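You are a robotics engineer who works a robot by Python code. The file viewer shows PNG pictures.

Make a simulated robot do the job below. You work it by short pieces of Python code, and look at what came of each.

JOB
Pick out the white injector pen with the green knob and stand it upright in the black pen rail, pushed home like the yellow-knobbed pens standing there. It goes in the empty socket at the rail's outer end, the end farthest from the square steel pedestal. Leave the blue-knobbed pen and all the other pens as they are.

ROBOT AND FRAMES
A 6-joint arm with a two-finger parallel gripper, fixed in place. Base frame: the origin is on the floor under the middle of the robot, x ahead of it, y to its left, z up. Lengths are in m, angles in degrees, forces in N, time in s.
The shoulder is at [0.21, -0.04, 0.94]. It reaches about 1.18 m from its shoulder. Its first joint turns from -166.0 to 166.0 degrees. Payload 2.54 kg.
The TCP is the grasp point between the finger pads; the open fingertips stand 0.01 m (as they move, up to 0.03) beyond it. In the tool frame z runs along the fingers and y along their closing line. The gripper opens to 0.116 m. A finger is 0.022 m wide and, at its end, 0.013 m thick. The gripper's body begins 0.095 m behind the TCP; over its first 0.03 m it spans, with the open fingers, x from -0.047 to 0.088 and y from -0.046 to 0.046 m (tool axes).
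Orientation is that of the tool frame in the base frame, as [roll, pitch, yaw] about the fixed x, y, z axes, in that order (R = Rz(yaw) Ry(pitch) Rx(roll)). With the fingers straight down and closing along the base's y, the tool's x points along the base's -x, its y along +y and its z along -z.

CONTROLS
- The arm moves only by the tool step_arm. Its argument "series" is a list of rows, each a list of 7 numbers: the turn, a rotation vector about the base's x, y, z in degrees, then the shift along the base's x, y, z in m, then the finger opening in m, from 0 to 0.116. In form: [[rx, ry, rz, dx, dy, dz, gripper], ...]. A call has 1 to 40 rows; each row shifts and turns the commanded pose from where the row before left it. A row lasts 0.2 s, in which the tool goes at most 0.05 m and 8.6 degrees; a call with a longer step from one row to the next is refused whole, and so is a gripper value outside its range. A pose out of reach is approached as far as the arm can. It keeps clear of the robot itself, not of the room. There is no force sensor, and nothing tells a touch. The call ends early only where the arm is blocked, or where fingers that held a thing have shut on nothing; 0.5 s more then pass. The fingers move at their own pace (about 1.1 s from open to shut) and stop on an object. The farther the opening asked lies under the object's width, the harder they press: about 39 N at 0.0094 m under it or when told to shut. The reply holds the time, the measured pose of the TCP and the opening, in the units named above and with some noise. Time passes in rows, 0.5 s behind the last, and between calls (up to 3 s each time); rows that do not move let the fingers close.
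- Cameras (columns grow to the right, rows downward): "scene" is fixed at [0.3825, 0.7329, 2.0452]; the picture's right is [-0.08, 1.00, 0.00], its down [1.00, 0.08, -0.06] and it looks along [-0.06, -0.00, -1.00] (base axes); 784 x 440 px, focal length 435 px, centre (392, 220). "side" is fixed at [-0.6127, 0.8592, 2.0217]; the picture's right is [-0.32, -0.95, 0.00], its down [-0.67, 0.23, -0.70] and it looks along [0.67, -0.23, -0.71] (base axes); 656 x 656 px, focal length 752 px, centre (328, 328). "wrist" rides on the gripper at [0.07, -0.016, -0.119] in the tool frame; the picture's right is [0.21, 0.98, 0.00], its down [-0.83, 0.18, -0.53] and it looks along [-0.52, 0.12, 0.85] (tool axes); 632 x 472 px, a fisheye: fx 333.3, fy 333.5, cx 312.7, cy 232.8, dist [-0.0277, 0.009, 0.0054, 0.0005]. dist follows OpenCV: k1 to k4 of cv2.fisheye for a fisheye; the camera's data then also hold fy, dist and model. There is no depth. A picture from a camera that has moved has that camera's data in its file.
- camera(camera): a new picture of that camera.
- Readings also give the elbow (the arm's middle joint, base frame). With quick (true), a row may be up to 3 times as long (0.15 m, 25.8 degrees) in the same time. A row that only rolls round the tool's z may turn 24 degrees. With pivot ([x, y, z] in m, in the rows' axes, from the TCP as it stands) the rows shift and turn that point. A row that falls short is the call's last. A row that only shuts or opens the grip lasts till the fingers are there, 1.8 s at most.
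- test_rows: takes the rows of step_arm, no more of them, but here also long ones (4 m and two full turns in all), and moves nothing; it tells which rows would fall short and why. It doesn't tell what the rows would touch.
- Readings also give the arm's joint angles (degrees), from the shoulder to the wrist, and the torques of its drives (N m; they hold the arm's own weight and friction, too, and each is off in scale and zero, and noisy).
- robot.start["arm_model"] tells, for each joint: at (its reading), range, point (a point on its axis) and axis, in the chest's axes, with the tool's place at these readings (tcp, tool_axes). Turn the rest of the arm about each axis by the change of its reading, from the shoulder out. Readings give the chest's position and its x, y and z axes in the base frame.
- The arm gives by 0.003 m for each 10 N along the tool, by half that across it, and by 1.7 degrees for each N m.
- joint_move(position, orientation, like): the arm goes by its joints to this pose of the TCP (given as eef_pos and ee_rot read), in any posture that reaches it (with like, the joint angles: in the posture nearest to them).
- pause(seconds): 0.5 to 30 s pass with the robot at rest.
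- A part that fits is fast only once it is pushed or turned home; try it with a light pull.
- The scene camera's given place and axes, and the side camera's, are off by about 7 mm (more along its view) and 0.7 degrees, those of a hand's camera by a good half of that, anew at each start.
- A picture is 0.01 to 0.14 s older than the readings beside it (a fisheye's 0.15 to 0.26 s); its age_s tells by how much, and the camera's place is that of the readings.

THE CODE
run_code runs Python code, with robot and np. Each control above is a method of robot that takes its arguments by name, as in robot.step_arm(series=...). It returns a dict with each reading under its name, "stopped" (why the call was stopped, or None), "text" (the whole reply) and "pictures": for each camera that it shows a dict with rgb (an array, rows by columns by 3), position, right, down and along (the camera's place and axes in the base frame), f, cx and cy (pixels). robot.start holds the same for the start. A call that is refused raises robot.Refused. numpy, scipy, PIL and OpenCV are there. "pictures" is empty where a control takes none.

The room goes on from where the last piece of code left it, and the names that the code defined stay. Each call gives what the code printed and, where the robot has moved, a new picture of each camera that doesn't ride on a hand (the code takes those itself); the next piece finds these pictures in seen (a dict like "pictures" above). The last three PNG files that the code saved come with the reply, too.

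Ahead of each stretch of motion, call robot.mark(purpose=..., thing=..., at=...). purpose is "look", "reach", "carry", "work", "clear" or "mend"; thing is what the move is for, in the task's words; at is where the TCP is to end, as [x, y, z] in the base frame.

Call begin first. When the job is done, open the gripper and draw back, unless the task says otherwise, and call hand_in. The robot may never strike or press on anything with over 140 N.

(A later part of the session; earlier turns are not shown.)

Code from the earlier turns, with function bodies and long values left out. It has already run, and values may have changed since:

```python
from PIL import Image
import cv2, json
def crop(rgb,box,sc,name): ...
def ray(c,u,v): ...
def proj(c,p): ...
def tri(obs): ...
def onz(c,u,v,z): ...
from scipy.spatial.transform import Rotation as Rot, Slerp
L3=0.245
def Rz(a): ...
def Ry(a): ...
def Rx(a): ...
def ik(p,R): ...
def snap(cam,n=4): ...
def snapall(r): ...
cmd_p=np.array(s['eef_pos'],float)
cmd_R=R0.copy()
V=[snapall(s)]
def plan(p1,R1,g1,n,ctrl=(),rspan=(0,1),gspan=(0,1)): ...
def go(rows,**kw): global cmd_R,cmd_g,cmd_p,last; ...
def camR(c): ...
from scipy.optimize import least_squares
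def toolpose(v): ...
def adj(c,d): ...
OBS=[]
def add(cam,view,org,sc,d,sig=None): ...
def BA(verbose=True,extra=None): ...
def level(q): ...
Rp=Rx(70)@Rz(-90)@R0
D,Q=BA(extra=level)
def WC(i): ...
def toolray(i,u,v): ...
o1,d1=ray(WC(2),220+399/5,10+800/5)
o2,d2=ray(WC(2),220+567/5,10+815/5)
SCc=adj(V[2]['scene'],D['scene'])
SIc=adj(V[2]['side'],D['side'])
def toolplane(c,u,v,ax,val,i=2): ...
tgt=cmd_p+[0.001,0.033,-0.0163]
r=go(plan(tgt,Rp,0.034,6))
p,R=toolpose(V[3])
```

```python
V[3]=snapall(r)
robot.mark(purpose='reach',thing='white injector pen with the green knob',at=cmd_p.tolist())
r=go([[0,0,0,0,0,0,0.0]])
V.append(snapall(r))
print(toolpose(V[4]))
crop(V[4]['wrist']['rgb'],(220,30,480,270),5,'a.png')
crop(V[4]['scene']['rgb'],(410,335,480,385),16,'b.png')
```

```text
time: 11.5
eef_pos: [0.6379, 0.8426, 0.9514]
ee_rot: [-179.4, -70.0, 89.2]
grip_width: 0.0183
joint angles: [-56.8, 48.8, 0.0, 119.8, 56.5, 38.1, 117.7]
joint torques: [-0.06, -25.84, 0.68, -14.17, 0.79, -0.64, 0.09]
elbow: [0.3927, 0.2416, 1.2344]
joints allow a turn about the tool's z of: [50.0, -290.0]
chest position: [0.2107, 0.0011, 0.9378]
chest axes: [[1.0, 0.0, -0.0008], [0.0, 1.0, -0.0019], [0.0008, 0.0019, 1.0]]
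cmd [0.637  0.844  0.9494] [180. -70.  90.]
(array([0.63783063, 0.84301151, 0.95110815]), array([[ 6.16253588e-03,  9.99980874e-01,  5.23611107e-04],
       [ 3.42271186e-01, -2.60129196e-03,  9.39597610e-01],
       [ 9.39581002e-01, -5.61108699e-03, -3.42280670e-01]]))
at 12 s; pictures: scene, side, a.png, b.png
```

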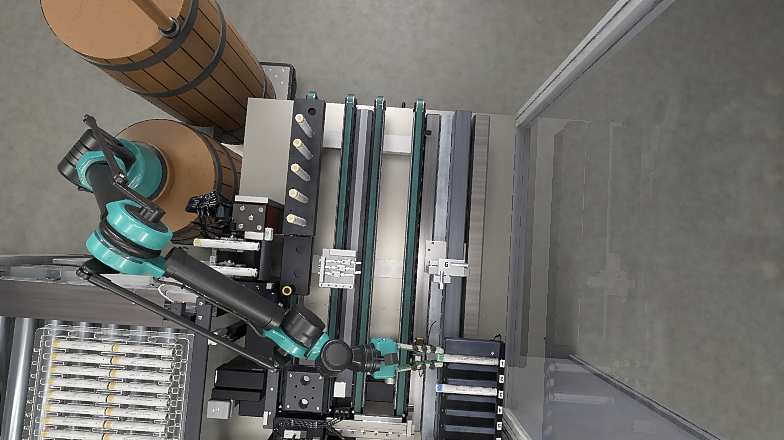

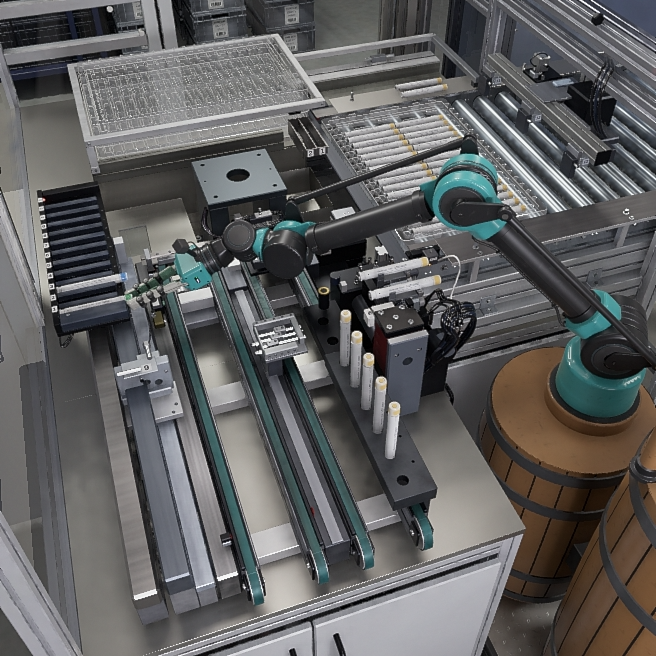

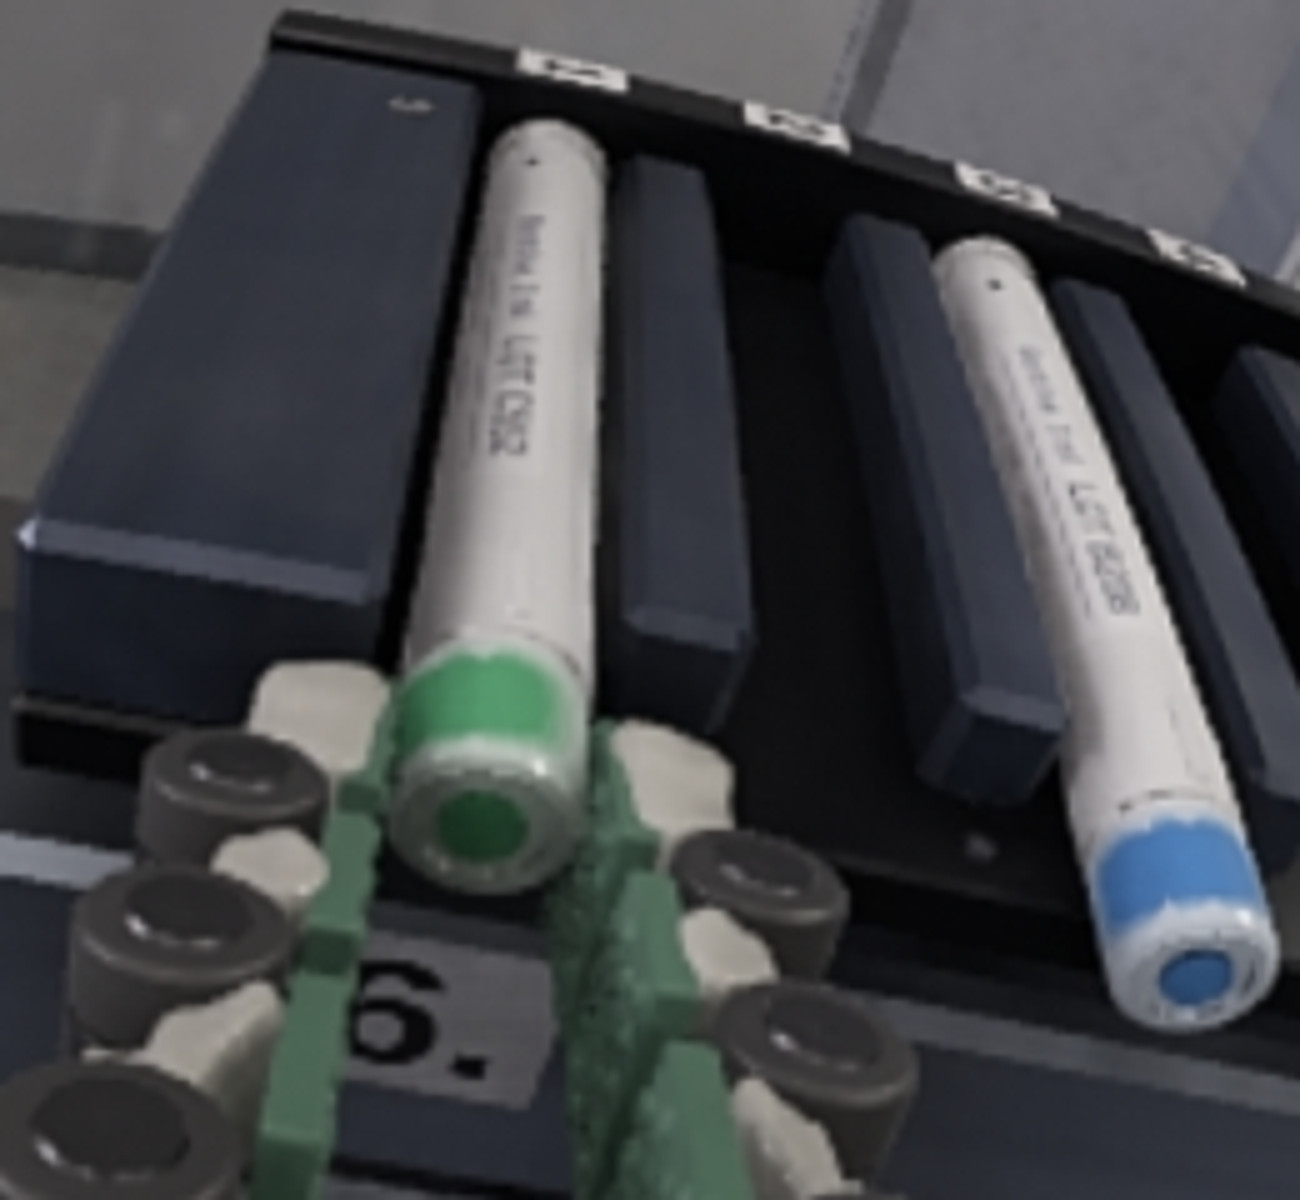

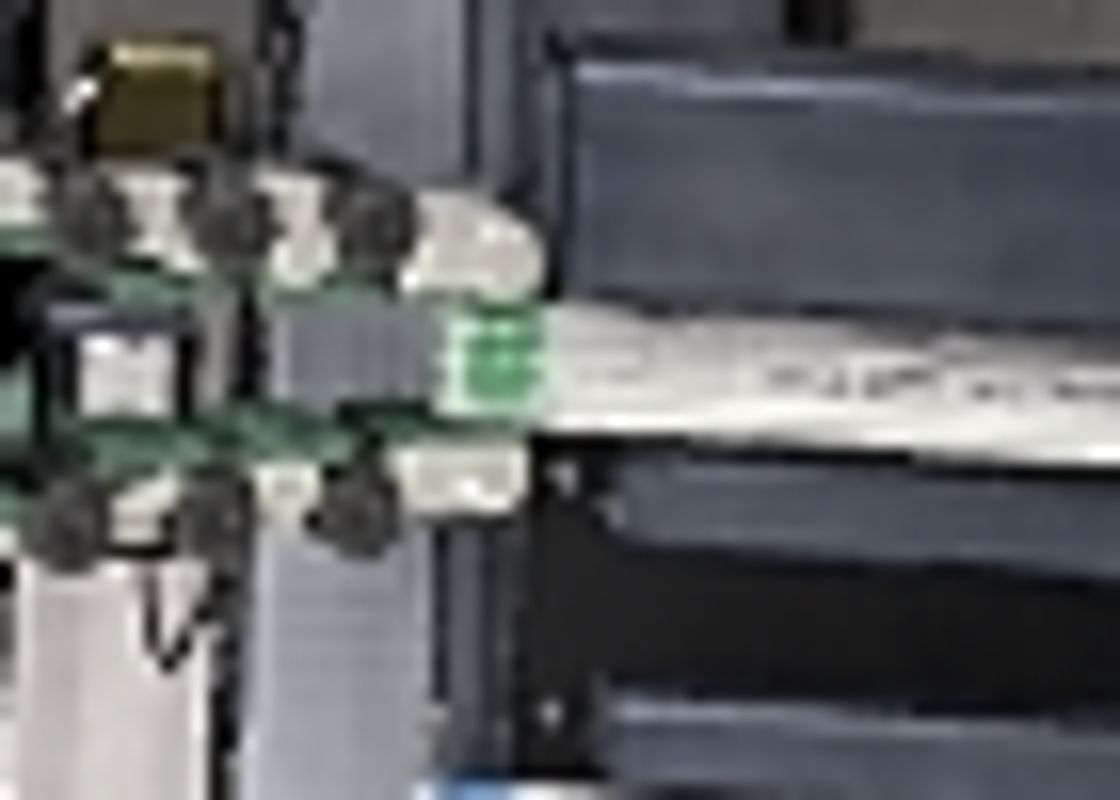

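```python
tgt=cmd_p+[0,-0.008,0.04]
robot.mark(purpose='carry',thing='white injector pen with the green knob',at=tgt.tolist())
r=go(plan(tgt,Rp,0.0,6,ctrl=[cmd_p+[0,-0.005,0.012]]))
V.append(snapall(r))
print(toolpose(V[5]))
crop(V[5]['wrist']['rgb'],(220,30,480,270),5,'a.png')
crop(V[5]['scene']['rgb'],(410,335,520,385),12,'b.png')
crop(V[5]['side']['rgb'],(40,250,180,330),9,'c.png')
```

```text
time: 13.2
eef_pos: [0.6379, 0.8346, 0.9911]
ee_rot: [-179.4, -69.9, 89.2]
grip_width: 0.0183
joint angles: [-56.4, 45.5, 0.0, 116.3, 56.7, 38.4, 117.5]
joint torques: [0.37, -26.51, 0.6, -14.91, 0.89, -0.65, 0.14]
elbow: [0.3866, 0.2224, 1.2527]
joints allow a turn about the tool's z of: [50.0, -290.0]
chest position: [0.2106, 0.0011, 0.9378]
chest axes: [[1.0, 0.0, -0.0008], [0.0, 1.0, -0.0018], [0.0008, 0.0018, 1.0]]
cmd [0.637  0.836  0.9894] [180. -70.  90.]
(array([0.63810046, 0.83577705, 0.99044316]), array([[ 6.07512764e-03,  9.99981353e-01, -6.21704732e-04],
       [ 3.41851956e-01, -1.49257344e-03,  9.39752634e-01],
       [ 9.39734182e-01, -5.92164818e-03, -3.41854649e-01]]))
at 13 s; pictures: scene, side, a.png, b.png, c.png
```

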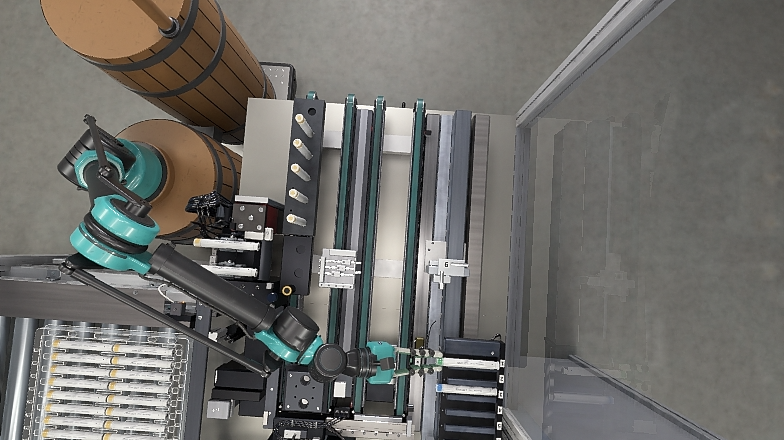

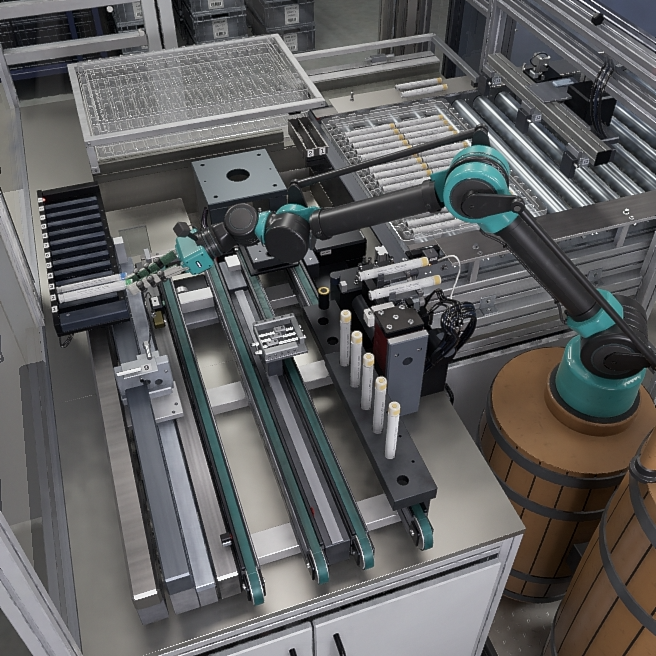

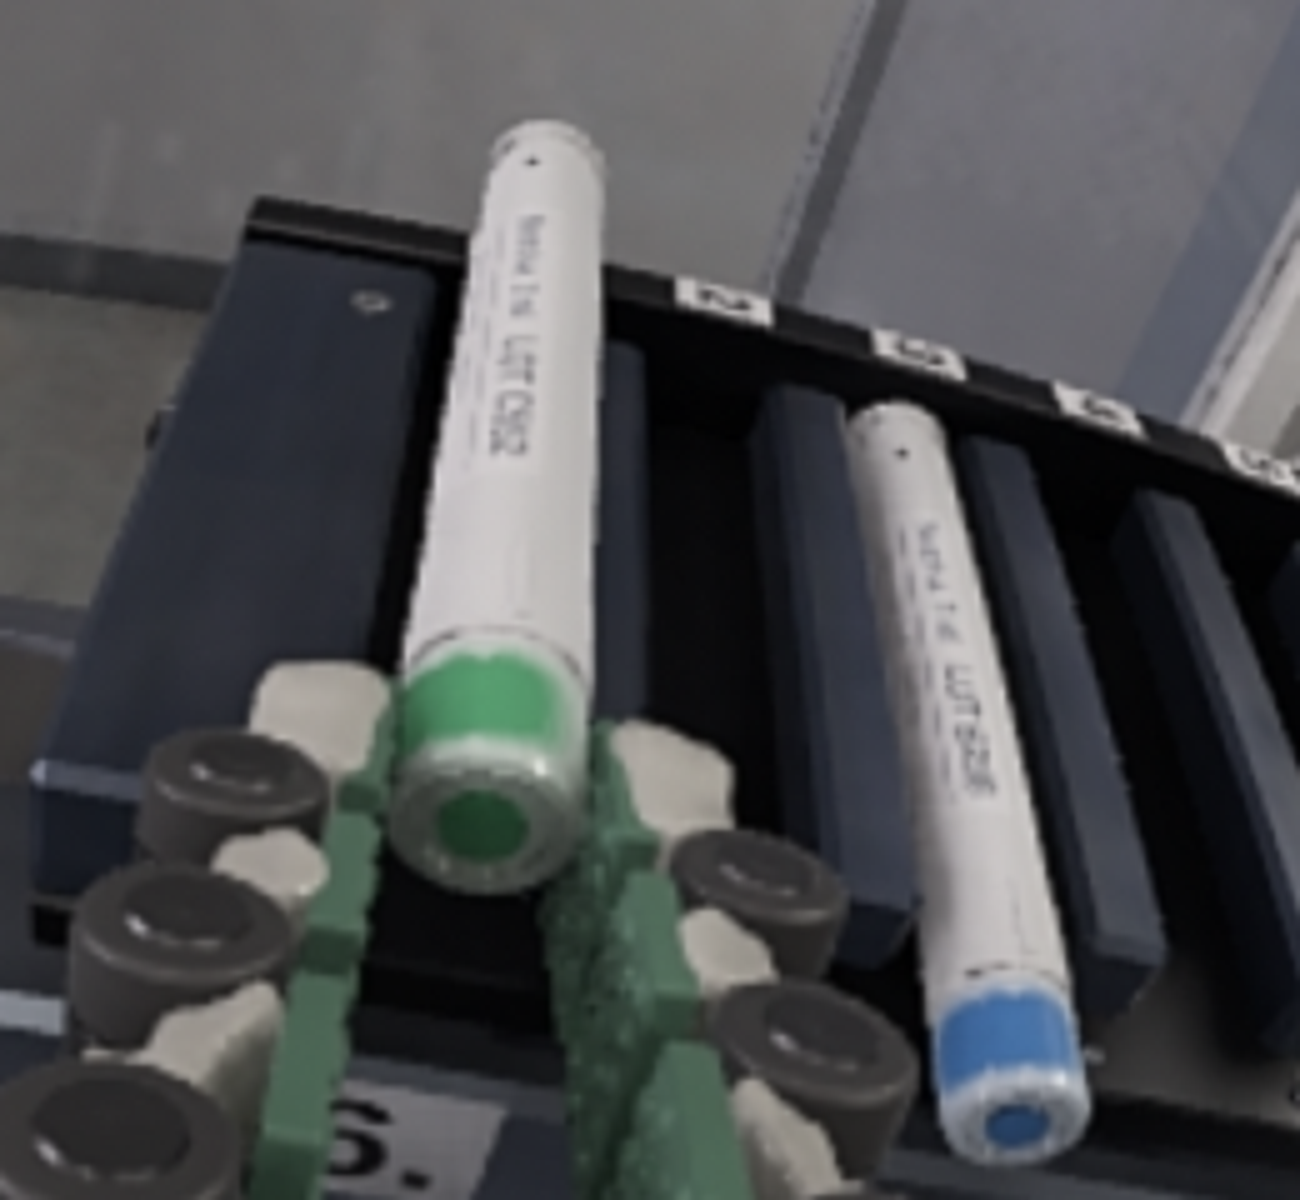

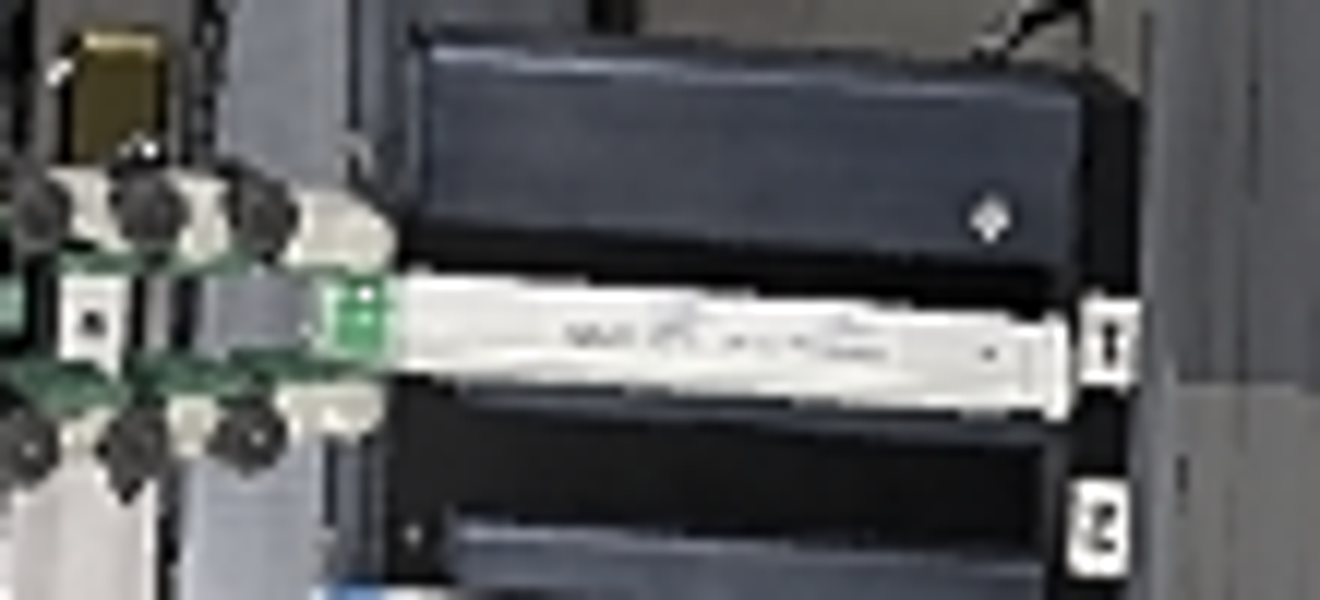

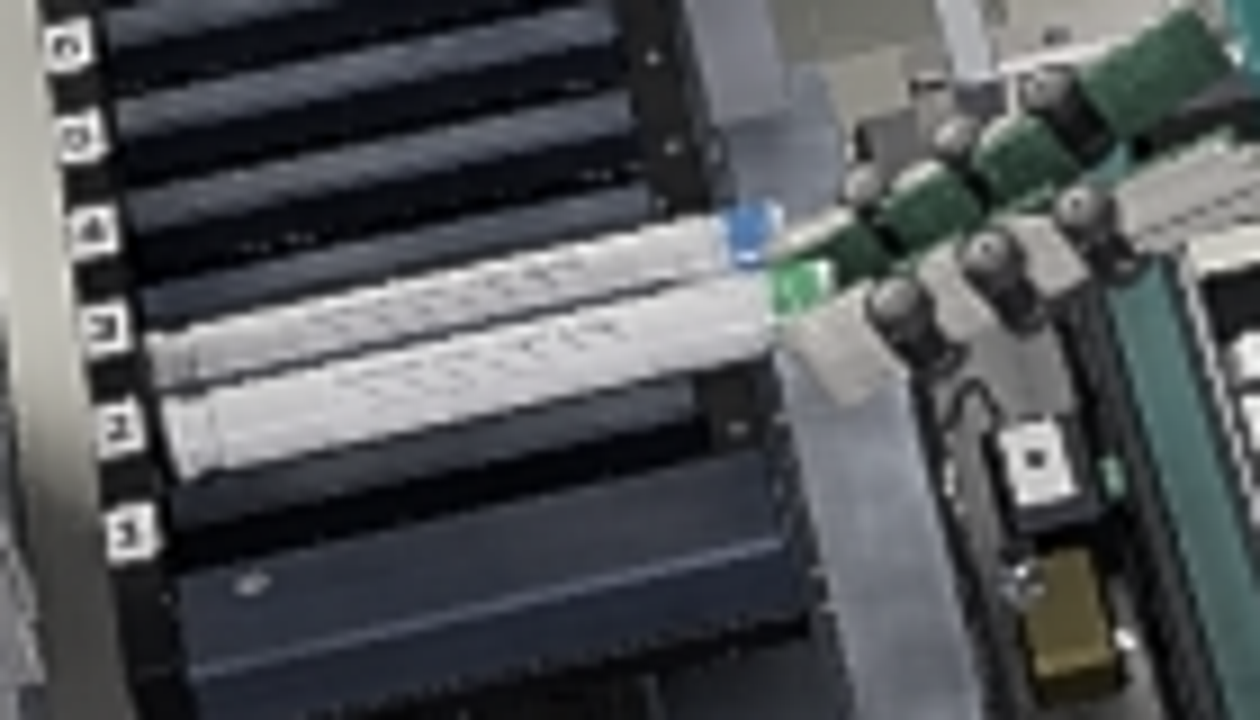

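```python
V[5]=snapall(r)
add('wrist',3,(220,30),5,dict(gk=(480,826),bk=(1193,977),screw=(409,104),l1=(571,71),l2=(796,127),l3=(1004,191),s2=(977,848),c1=(26,533),c2=(368,586),d1=(530,162),d2=(993,285),n1=(290,918),n2=(580,970),n3=(528,1108)))
add('wrist',5,(220,30),5,dict(bk=(1016,1123),screw=(370,301),l2=(723,302),l3=(918,354),c1=(41,770),d2=(902,454),n2=(506,1105),Tk=(482,825),Td=(532,161)))
add('scene',5,(410,335),12,dict(Tk=(317,313),Tt=(1068,369),Td=(988,354)))
add('side',5,(40,250),9,dict(Tt=(170,441),s1=(738,428)))
add('side',5,(40,250),9,dict(Tk=(836,298)),0.8)
D,Q=BA(extra=level)
p,R=toolpose(V[4]); print('knob in tool',R.T@(Q['gk']-p),'axis',R.T@[0,1,0], (Q['Tt']-Q['Tk'])/np.linalg.norm(Q['Tt']-Q['Tk']),np.linalg.norm(Q['Tt']-Q['Tk']))
kn=R.T@(Q['gk']-p); ax=R.T@[0,1,0]; tipT=kn+0.15*ax
Rq=Rz(90)@Rx(-90)@Rp
tgt=Q['sock']+[0,0,0.035]-Rq@tipT; print(tgt)
rows=plan(tgt,Rq,0.0,34,ctrl=[(0.60,0.78,1.2),(0.04,0.72,1.2)],rspan=(0.05,0.9))
print(np.linalg.norm(np.array(rows)[:,3:6],axis=1).max(),np.linalg.norm(np.array(rows)[:,:3],axis=1).max())
np.set_printoptions(suppress=True)
p=cmd_p.copy();R=cmd_R.copy()
for row in rows:
    R=Rot.from_rotvec(row[:3],degrees=True).as_matrix()@R; p=p+row[3:6]; print(p.round(3),'tip',(p+R@tipT).round(3),'wrist',(p-L3*R[:,2]).round(3))
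print(robot.test_rows(series=rows)['text'])
```

```text
cost 87.86153075649665 220
[[ 3.68 -2.26  4.95  0.41 -0.24  0.01]
 [ 2.13  0.67  8.39  0.59  0.02 -0.02]
 [ 1.23  0.41  6.69 -0.44 -0.84 -0.17]]
[[3.3  3.38 2.3  0.17 0.19 0.09]
 [2.65 2.94 3.1  0.13 0.12 0.1 ]
 [0.36 1.04 1.47 0.11 0.11 0.06]]
Ka1 [ 11.3  70.3 -16. ] [1.2 0.7 1.4]
Ka2 [ 11.1  70.7 -39.5] [1.2 0.6 1.3]
Ka3 [ 11.3  71.4 -63.4] [1.2 0.7 1.2]
Kb1 [10.1 33.7  5.9] [1.1 0.3 1.3]
Kb2 [  9.7  34.6 -18.1] [1.2 0.3 1.3]
Kb3 [ 10.1  34.9 -41.9] [1.2 0.3 1.3]
Td [ 53.6  -4.4 143.7] [1.2 0.5 1.7]
Tk [ 0.6  0.1 23. ] [1.2 0.3 1.6]
Tt [ 51.9  -0.5 163.1] [1.7 1.2 1.6]
bk [712.5 865.4 943.9] [0.5 1.3 1.3]
c1 [591.2 880.8 955.4] [0.3 1.3 1.2]
c2 [623.4 883.  954.4] [0.3 4.1 3.2]
cm [  8.5 448.4 929.9] [1.2 0.6 2.1]
cp [  7.2 526.6 929.6] [1.1 0.7 2.1]
d1 [ 634.  1009.1  946.8] [0.5 8.4 3.9]
d2 [708.3 998.2 951.6] [1.4 4.2 2.3]
gk [638.  865.  944.1] [0.3 1.3 1.3]
h1 [ 71.4 465.5 929.9] [1.2 0.7 2.1]
l1 [ 637.7 1021.2  959.9] [0.4 1.5 1.2]
l2 [ 674.5 1020.9  960. ] [0.5 1.5 1.2]
l3 [ 711.6 1021.   960. ] [0.5 1.5 1.2]
n1 [622.3 878.5 910.2] [0.3 3.6 3.9]
n2 [653.6 873.6 916.7] [0.6 2.4 2.8]
n3 [654.9 876.6 884.6] [0.6 2.8 3.5]
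pl1 [721.1 574.  908. ] [1.4 1.2 2.5]
pl2 [721.5 498.2 907.9] [1.4 1.3 2.5]
pl3 [798.4 498.3 907.8] [1.6 1.3 2.5]
pl4 [798.  574.  907.9] [1.5 1.3 2.5]
post [500.5 484.  972.2] [1.2 0.9 2.2]
s1 [656.9 886.1 935.3] [0.4 1.4 1.3]
s2 [694.  886.  935.2] [0.4 1.4 1.3]
s3 [731.9 886.2 935.1] [0.6 1.5 1.3]
screw [614.3 996.7 957.7] [0.4 1.5 1.2]
sens [665.2 819.8 898.8] [0.5 1.3 1.5]
sock [ 40.9 497.4 930. ] [1.1 0.6 2.1]
top1 [  97.9  498.7 1064.4] [1.1 0.5 1.5]
top2 [ 156.   498.6 1064.5] [1.1 0.5 1.5]
top3 [ 213.6  499.1 1064.6] [1.  0.6 1.5]
top4 [ 271.4  499.7 1064.5] [1.  0.7 1.5]
top5 [ 328.9  499.5 1064.6] [1.  0.7 1.5]
tw [ 332.1  395.3 1021.3] [1.1 0.8 2. ]
big ('gk', 'wrist', 1) [-2.1  0.3]
big ('screw', 'wrist', 1) [-2.7 -0.7]
big ('c1', 'wrist', 1) [-3.5 -0.2]
big ('n2', 'wrist', 1) [-4.5  3.2]
knob in tool [0.00090303 0.00017683 0.02303251] axis [ 0.34227119 -0.00260129  0.93959761] [ 0.34397908 -0.00355437  0.93897058] 0.14923103874871366
[0.03388743 0.49756379 1.13698989]
0.040879124457081445 6.2222338960481025
[0.637 0.836 0.991] tip [0.636 1.008 0.984] wrist [0.637 0.605 1.075]
[0.636 0.834 0.996] tip [0.635 1.006 0.989] wrist [0.636 0.604 1.08 ]
[0.634 0.832 1.003] tip [0.632 1.004 0.995] wrist [0.635 0.603 1.088]
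[0.631 0.83  1.013] tip [0.627 1.001 1.002] wrist [0.634 0.601 1.101]
[0.625 0.826 1.024] tip [0.618 0.997 1.01 ] wrist [0.631 0.6   1.118]
[0.618 0.822 1.037] tip [0.606 0.993 1.017] wrist [0.628 0.599 1.138]
[0.607 0.817 1.051] tip [0.591 0.986 1.025] wrist [0.621 0.598 1.16 ]
[0.594 0.812 1.066] tip [0.571 0.979 1.032] wrist [0.612 0.598 1.184]
[0.576 0.806 1.081] tip [0.548 0.97  1.038] wrist [0.598 0.598 1.209]
[0.555 0.799 1.095] tip [0.522 0.96  1.043] wrist [0.581 0.599 1.235]
[0.531 0.792 1.109] tip [0.491 0.947 1.047] wrist [0.559 0.601 1.26 ]
[0.502 0.783 1.122] tip [0.458 0.933 1.049] wrist [0.532 0.603 1.285]
[0.471 0.774 1.134] tip [0.423 0.916 1.049] wrist [0.501 0.606 1.309]
[0.436 0.764 1.144] tip [0.386 0.898 1.048] wrist [0.465 0.609 1.331]
[0.4   0.754 1.153] tip [0.348 0.878 1.046] wrist [0.426 0.612 1.351]
[0.362 0.742 1.16 ] tip [0.309 0.856 1.042] wrist [0.384 0.614 1.368]
[0.324 0.729 1.166] tip [0.272 0.832 1.038] wrist [0.34  0.616 1.382]
[0.286 0.716 1.17 ] tip [0.236 0.807 1.033] wrist [0.294 0.617 1.394]
[0.248 0.701 1.172] tip [0.202 0.781 1.027] wrist [0.249 0.616 1.402]
[0.213 0.685 1.174] tip [0.171 0.754 1.021] wrist [0.204 0.614 1.408]
[0.18  0.669 1.173] tip [0.143 0.726 1.015] wrist [0.161 0.611 1.411]
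[0.15  0.652 1.172] tip [0.119 0.699 1.009] wrist [0.121 0.605 1.411]
[0.123 0.635 1.17 ] tip [0.099 0.672 1.004] wrist [0.085 0.598 1.409]
[0.1   0.617 1.167] tip [0.082 0.645 0.998] wrist [0.052 0.59  1.406]
[0.081 0.599 1.163] tip [0.069 0.62  0.993] wrist [0.024 0.58  1.401]
[0.066 0.582 1.159] tip [0.06  0.596 0.988] wrist [0.001 0.569 1.395]
[0.054 0.565 1.155] tip [0.053 0.574 0.983] wrist [-0.018  0.557  1.389]
[0.046 0.549 1.151] tip [0.048 0.554 0.979] wrist [-0.031  0.545  1.384]
[0.04  0.535 1.147] tip [0.046 0.537 0.975] wrist [-0.041  0.533  1.378]
[0.037 0.522 1.144] tip [0.044 0.522 0.972] wrist [-0.046  0.522  1.374]
[0.035 0.512 1.141] tip [0.042 0.512 0.969] wrist [-0.049  0.512  1.371]
[0.034 0.504 1.139] tip [0.041 0.504 0.967] wrist [-0.05   0.504  1.369]
[0.034 0.499 1.137] tip [0.041 0.499 0.966] wrist [-0.05   0.499  1.368]
[0.034 0.498 1.137] tip [0.041 0.497 0.965] wrist [-0.05   0.498  1.367]
every row is in reach
at 13 s; pictures: scene, side
```

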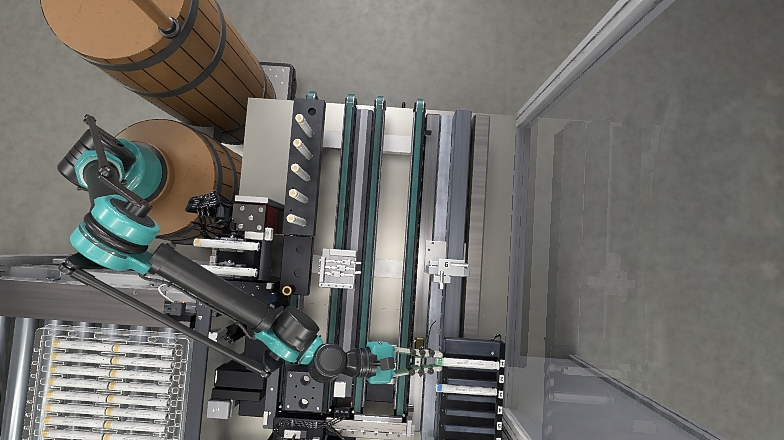

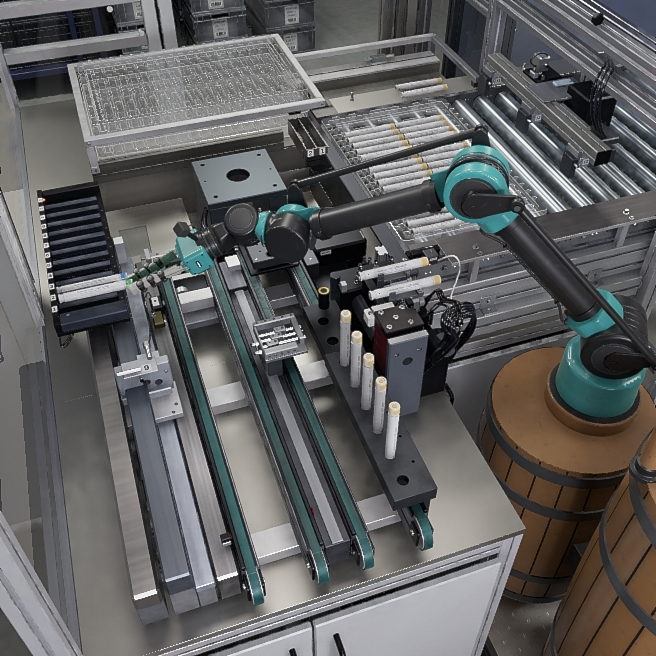

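```python
robot.mark(purpose='carry',thing='white injector pen with the green knob',at=tgt.tolist())
r=go(rows)
```

```text
time: 20.9
eef_pos: [0.034, 0.497, 1.1369]
ee_rot: [179.9, 19.8, 179.8]
grip_width: 0.0183
joint angles: [-115.8, 12.9, 0.0, 90.6, -18.0, 98.4, 114.7]
joint torques: [0.39, -15.04, 0.7, -13.97, -0.49, 0.2, -0.04]
elbow: [0.1653, 0.0482, 1.3717]
joints allow a turn about the tool's z of: [50.0, -280.0]
chest position: [0.2102, 0.0004, 0.9379]
chest axes: [[1.0, 0.0, -0.0003], [0.0, 1.0, -0.0011], [0.0003, 0.0011, 1.0]]
cmd [0.0339 0.4976 1.137 ] [180.  20. 180.]
at 21 s; pictures: scene, side
```

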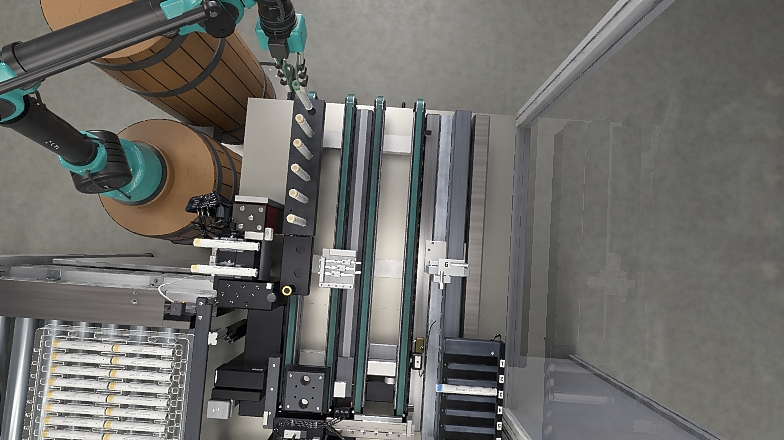

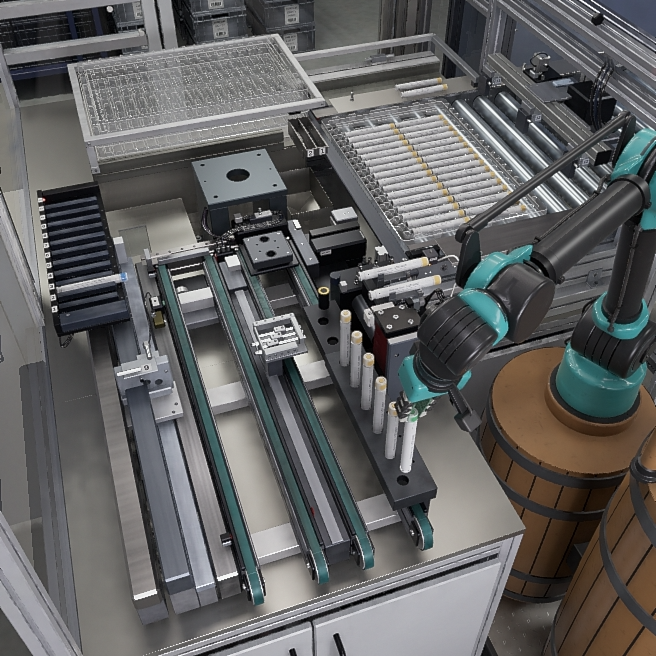

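```python
V.append(snapall(r))
p,R=toolpose(V[6]); print(p,R,'tip',p+R@tipT,'axis',R@ax)
print((proj(WC(6),Q['sock'])-[260,0])*7)
crop(V[6]['wrist']['rgb'],(260,0,400,130),8,'a.png')
crop(V[6]['wrist']['rgb'],(220,30,480,270),5,'b.png')
crop(V[6]['side']['rgb'],(360,370,470,510),8,'c.png')
```

```text
[0.03380364 0.4969373  1.1381767 ] [[-0.94058934  0.00367115  0.33952647]
 [ 0.0043292   0.99998993  0.00118072]
 [-0.33951872  0.00258045 -0.94059576]] tip [0.04033587 0.49714371 0.96620693] axis [-0.00292792 -0.0000101  -0.99999571]
[505.03017288 345.86946656]
at 21 s; pictures: a.png, b.png, c.png
```

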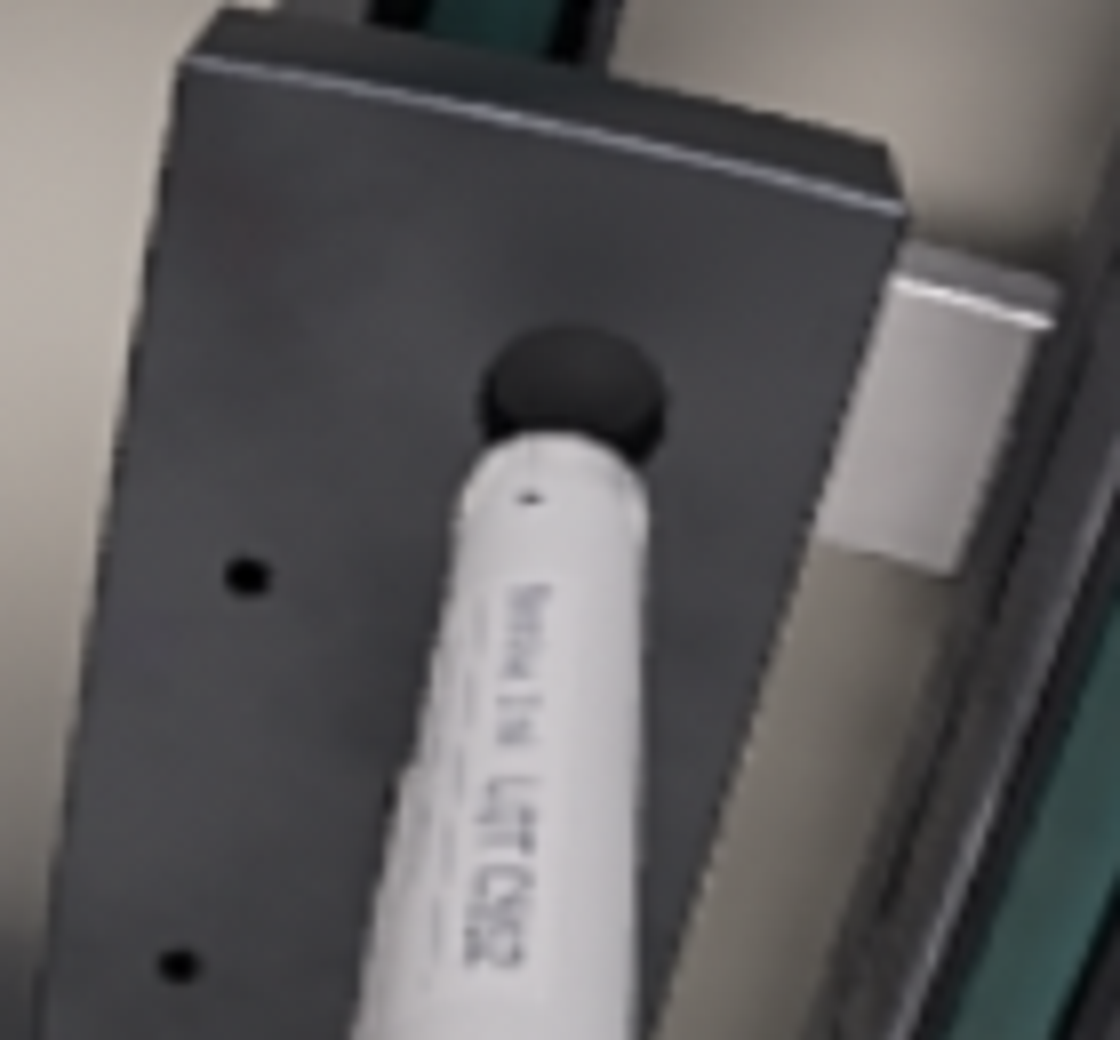

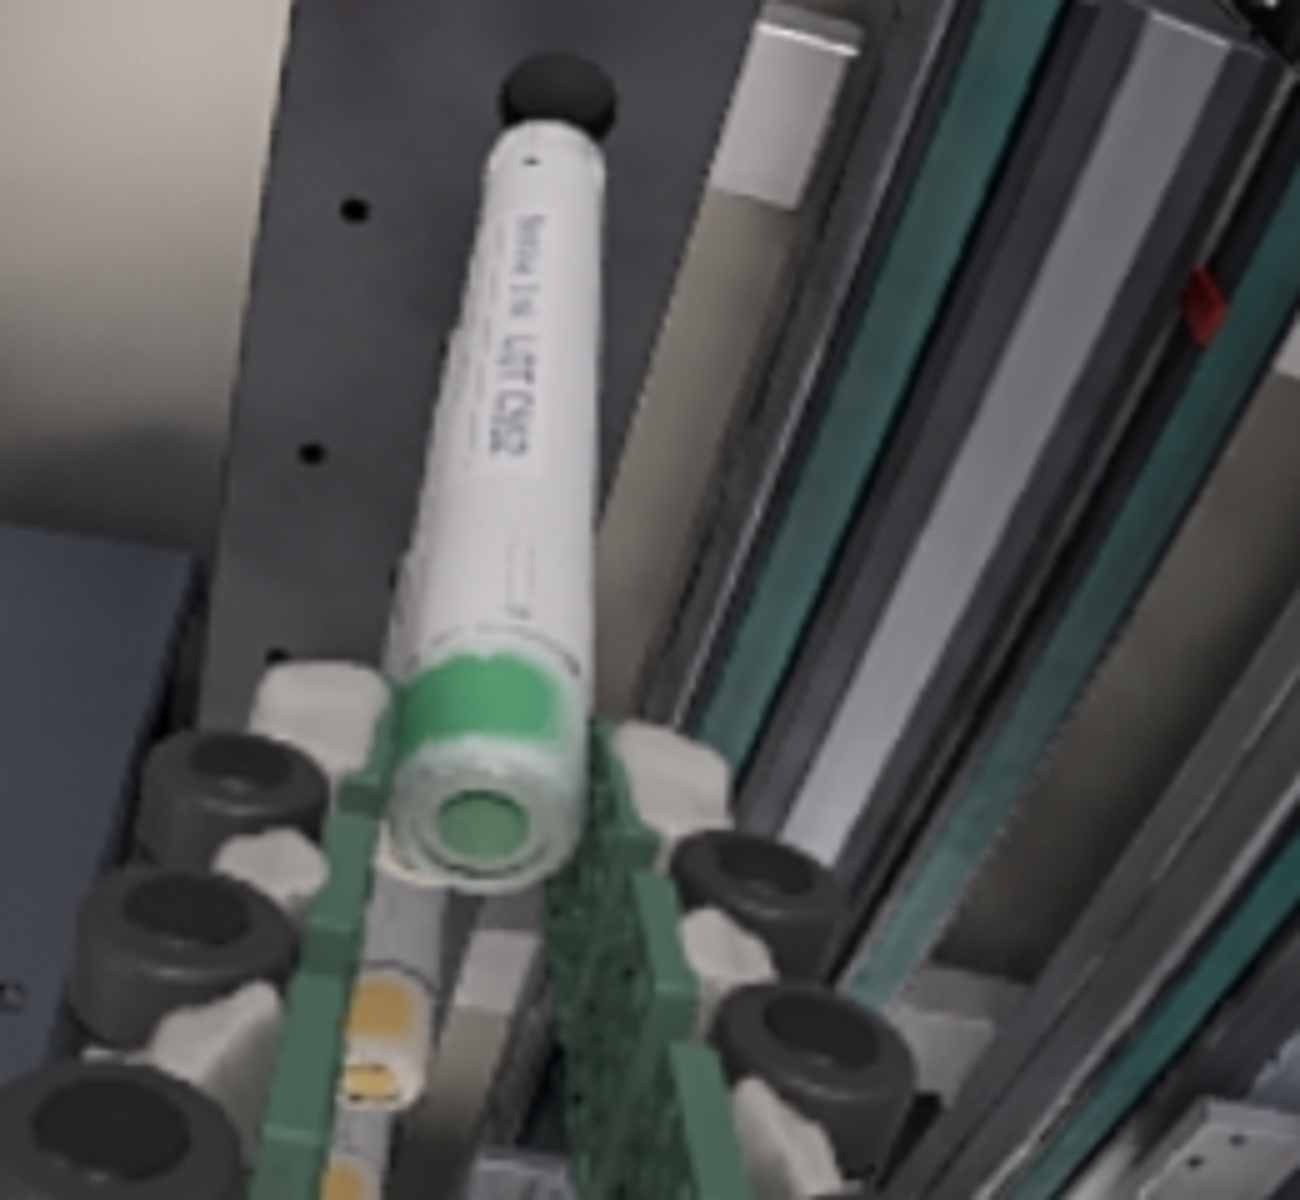

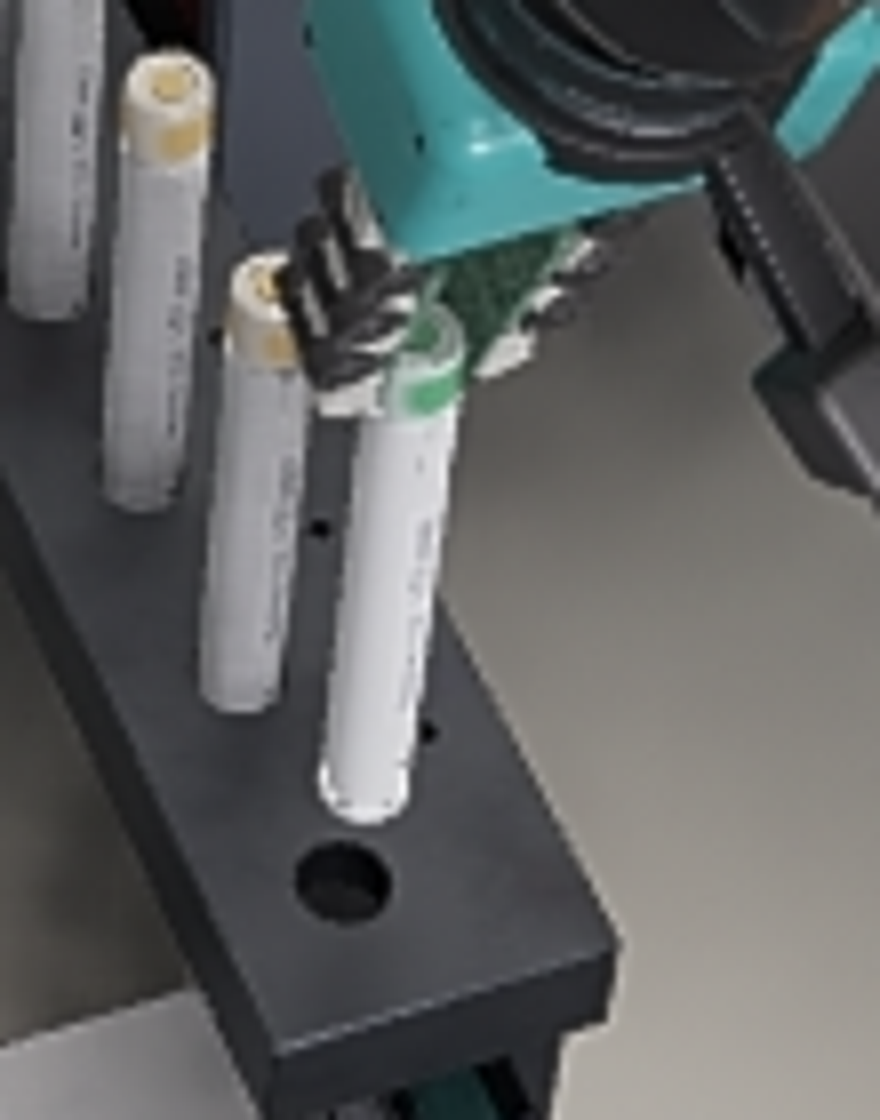

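```python
add('wrist',6,(260,0),8,dict(sock=(573,406),cp=(905,210),cm=(183,62),h1=(247,577),h2=(178,966),Td=(530,497)))
add('wrist',0,(260,110),5,dict(h2=(109,670)))
add('wrist',6,(220,30),5,dict(top2=(372,1082),Tk=(483,824)))
add('side',6,(360,370),8,dict(sock=(343,882),h1=(428,732),h2=(320,527),Tt=(363,788),Tk=(419,334)))
OBS[:]=[o for o in OBS if not (o[0]=='n2' and o[2]==1)]
D,Q=BA(verbose=False,extra=level); print(D); print({k:Q[k].round(4) for k in ('sock','top1','top2','Tt','Tk','gk')})
from scipy.ndimage import map_coordinates
def circ(c,r,angs,ax=np.array([0,0,1.])):
    e1=np.cross([0,1,0],ax);e1/=np.linalg.norm(e1);e2=np.cross(ax,e1)
    return np.array([c+r*(np.cos(a)*e1+np.sin(a)*e2) for a in np.radians(angs)])
def edges(cam,c,r,angs,sign,w=2.5):
    g=cam['rgb'].astype(float).mean(2); pc=proj(cam,c); out=[]
    for q in circ(c,r,angs):
        pq=proj(cam,q); n=(pq-pc)/np.linalg.norm(pq-pc); t=np.arange(-w,w+.01,.1)
        pts=pq+t[:,None]*n; v=map_coordinates(g,[pts[:,1]-.5,pts[:,0]-.5],order=3)
        gr=np.clip(sign*np.gradient(v),0,None); gr=np.clip(gr-.5*gr.max(),0,None)
        out.append(pq+n*(gr@t)/gr.sum())
    return np.array(out)
def fitc(cam,e,z,r=None):
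    p=np.array([onz(cam,u,v,z)[:2] for u,v in e])
    f=least_squares(lambda x:np.linalg.norm(p-x[:2],axis=1)-(r or x[2]),[*p.mean(0),.01],loss='soft_l1',f_scale=.0003)
    return f.x.round(5),np.std(f.fun).round(5)
p,R=toolpose(V[6]); tip=p+R@Q['Tt']; print('tip',tip,'knob',p+R@Q['Tk'])
SIc=adj(V[6]['side'],D['side']); SCc=adj(V[6]['scene'],D['scene']); zs=Q['sock'][2]
print('sock w0',fitc(WC(0),edges(WC(0),Q['sock'],.0105,np.arange(0,360,10),1),zs))
print('sock w6',fitc(WC(6),edges(WC(6),Q['sock'],.0105,np.arange(80,300,8),1),zs))
print('sock side',fitc(SIc,edges(SIc,Q['sock'],.0105,np.arange(0,360,10),1,1.6),zs))
et=edges(WC(6),tip,.0095,np.arange(105,275,6),-1); es=edges(SIc,tip,.0095,np.arange(75,230,8),-1,1.6)
for dz in (-.002,0,.002):
    print(dz,'tip w6',fitc(WC(6),et,tip[2]+dz),'side',fitc(SIc,es,tip[2]+dz))
def overlay(cam,box,sc,name,curves):
    im=np.array(Image.fromarray(cam['rgb']).crop(box).resize(((box[2]-box[0])*sc,(box[3]-box[1])*sc),Image.BICUBIC))
    for pts,col in curves:
        for q in pts:
            u=(proj(cam,q)-box[:2])*sc; cv2.circle(im,(int(u[0]),int(u[1])),2,col,-1)
    Image.fromarray(im).save(name)
A=np.arange(0,360,10)
cv=[(circ(Q['sock'],.0105,A),(255,0,0)),(circ(tip,.0095,A),(0,0,255)),(circ(p+R@Q['Tk'],.0095,A),(0,0,255))]
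overlay(WC(6),(305,30,355,85),18,'a.png',cv); overlay(SIc,(385,450,425,495),20,'b.png',cv); overlay(SCc,(280,65,335,130),16,'c.png',cv)
```

```text
{'scene': array([ 5.21620814, -2.62058839,  3.12522461,  0.41290756, -0.36119697,
        0.13755097]), 'side': array([-0.55531447,  2.17233713,  6.9724883 ,  0.7029006 ,  0.16248343,
       -0.00707004]), 'wrist': array([ 1.61388432,  0.31203614,  3.92531302, -0.51876144, -0.89846994,
       -0.12434407])}
{'sock': array([0.0401, 0.4972, 0.9325]), 'top1': array([0.097 , 0.4986, 1.0667]), 'top2': array([0.1553, 0.4982, 1.0668]), 'Tt': array([ 0.0532, -0.0008,  0.1607]), 'Tk': array([ 0.0022, -0.    ,  0.0203]), 'gk': array([0.638 , 0.8633, 0.9462])}
tip [0.03831756 0.49654615 0.96893641] knob [0.03865559 0.49692872 1.11830366]
sock w0 (array([0.04042, 0.4977 , 0.01047]), np.float64(0.00021))
sock w6 (array([0.04039, 0.49723, 0.01056]), np.float64(0.00017))
sock side (array([0.04018, 0.49718, 0.01033]), np.float64(0.00018))
-0.002 tip w6 (array([0.03984, 0.49637, 0.00945]), np.float64(9e-05)) side (array([0.03998, 0.49529, 0.00911]), np.float64(0.00015))
0 tip w6 (array([0.03899, 0.49627, 0.00937]), np.float64(9e-05)) side (array([0.03874, 0.49598, 0.00909]), np.float64(0.00015))
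0.002 tip w6 (array([0.03814, 0.49616, 0.0093 ]), np.float64(9e-05)) side (array([0.0375 , 0.49668, 0.00907]), np.float64(0.00015))
at 21 s; pictures: a.png, b.png, c.png
```

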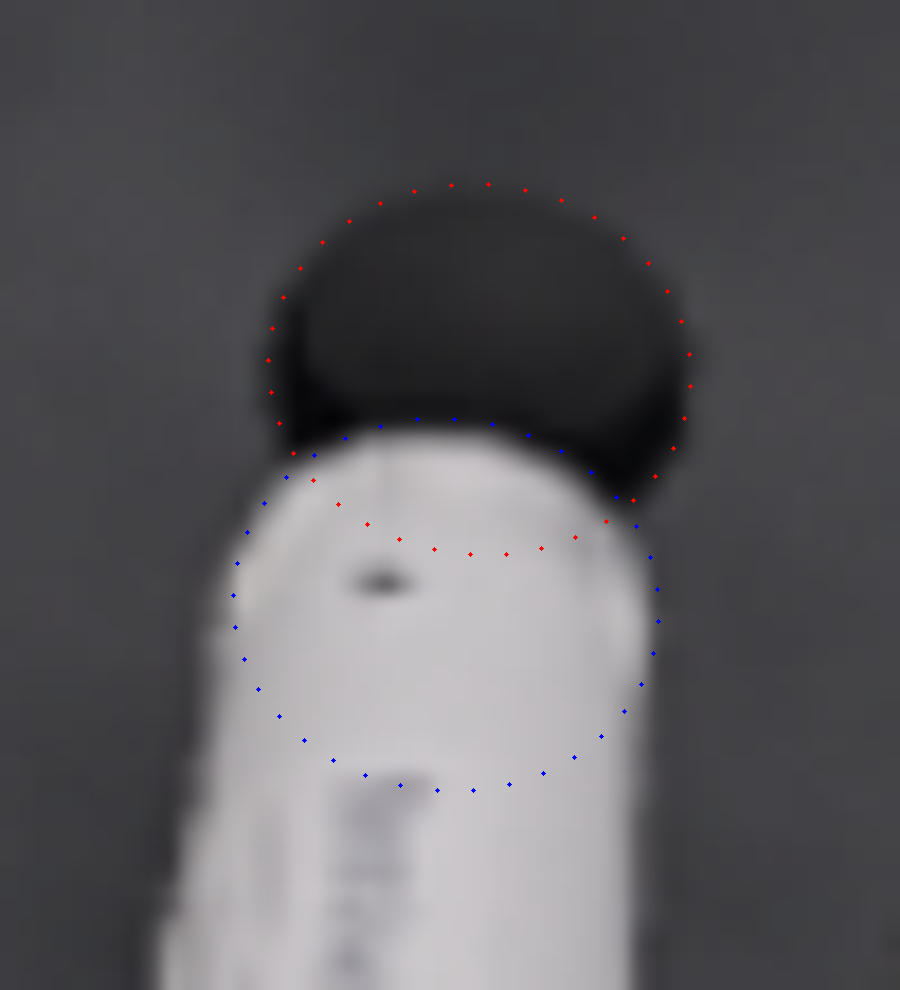

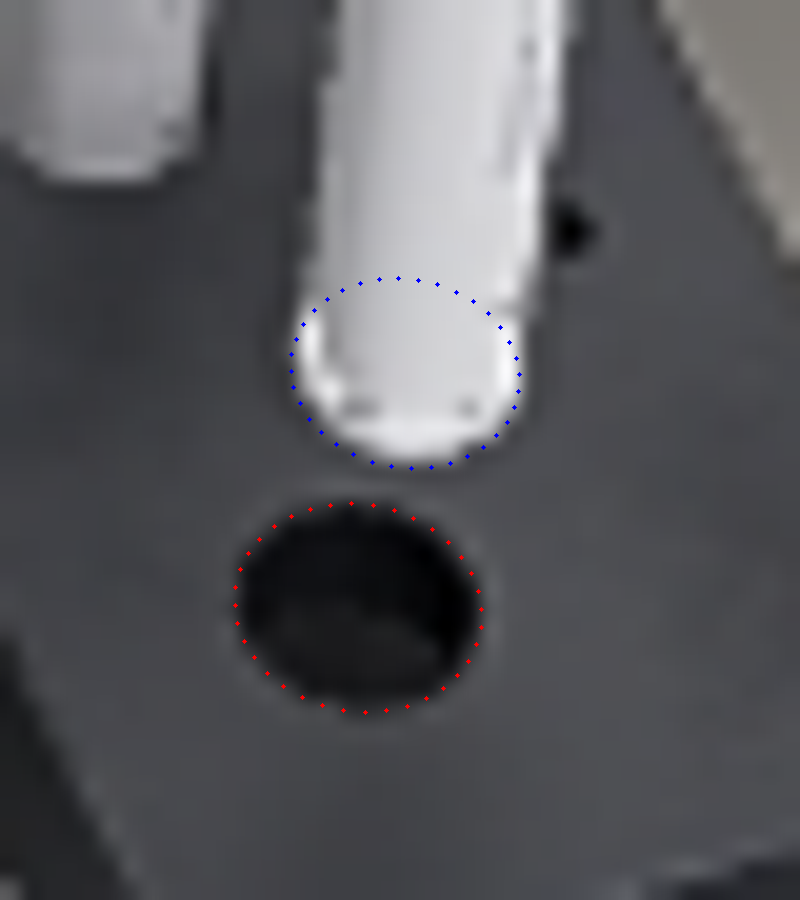

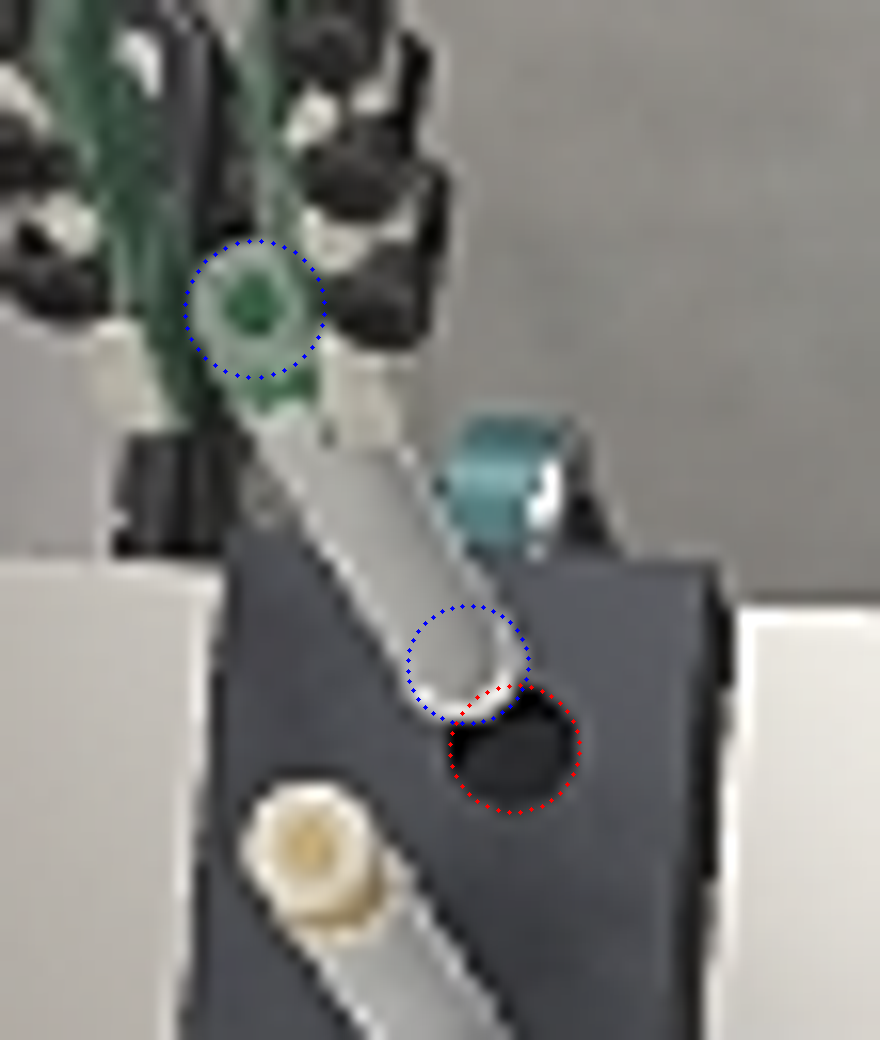

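```python
tgt=cmd_p+[0.0014,0.001,-0.032]
robot.mark(purpose='carry',thing='white injector pen with the green knob',at=tgt.tolist())
r=go(plan(tgt,Rq,0.0,6))
```

```text
time: 22.3
eef_pos: [0.0358, 0.4973, 1.1056]
ee_rot: [179.9, 19.8, 179.8]
grip_width: 0.0183
joint angles: [-115.8, 13.2, 0.0, 95.3, -18.0, 98.4, 114.6]
joint torques: [0.07, -15.25, 0.28, -14.16, -0.55, 0.15, -0.07]
elbow: [0.1668, 0.0526, 1.3691]
joints allow a turn about the tool's z of: [50.0, -280.0]
chest position: [0.2102, 0.0005, 0.9379]
chest axes: [[1.0, 0.0, -0.0003], [0.0, 1.0, -0.0011], [0.0003, 0.0011, 1.0]]
cmd [0.0353 0.4986 1.105 ] [-180.   20. -180.]
at 22 s; pictures: scene, side
```

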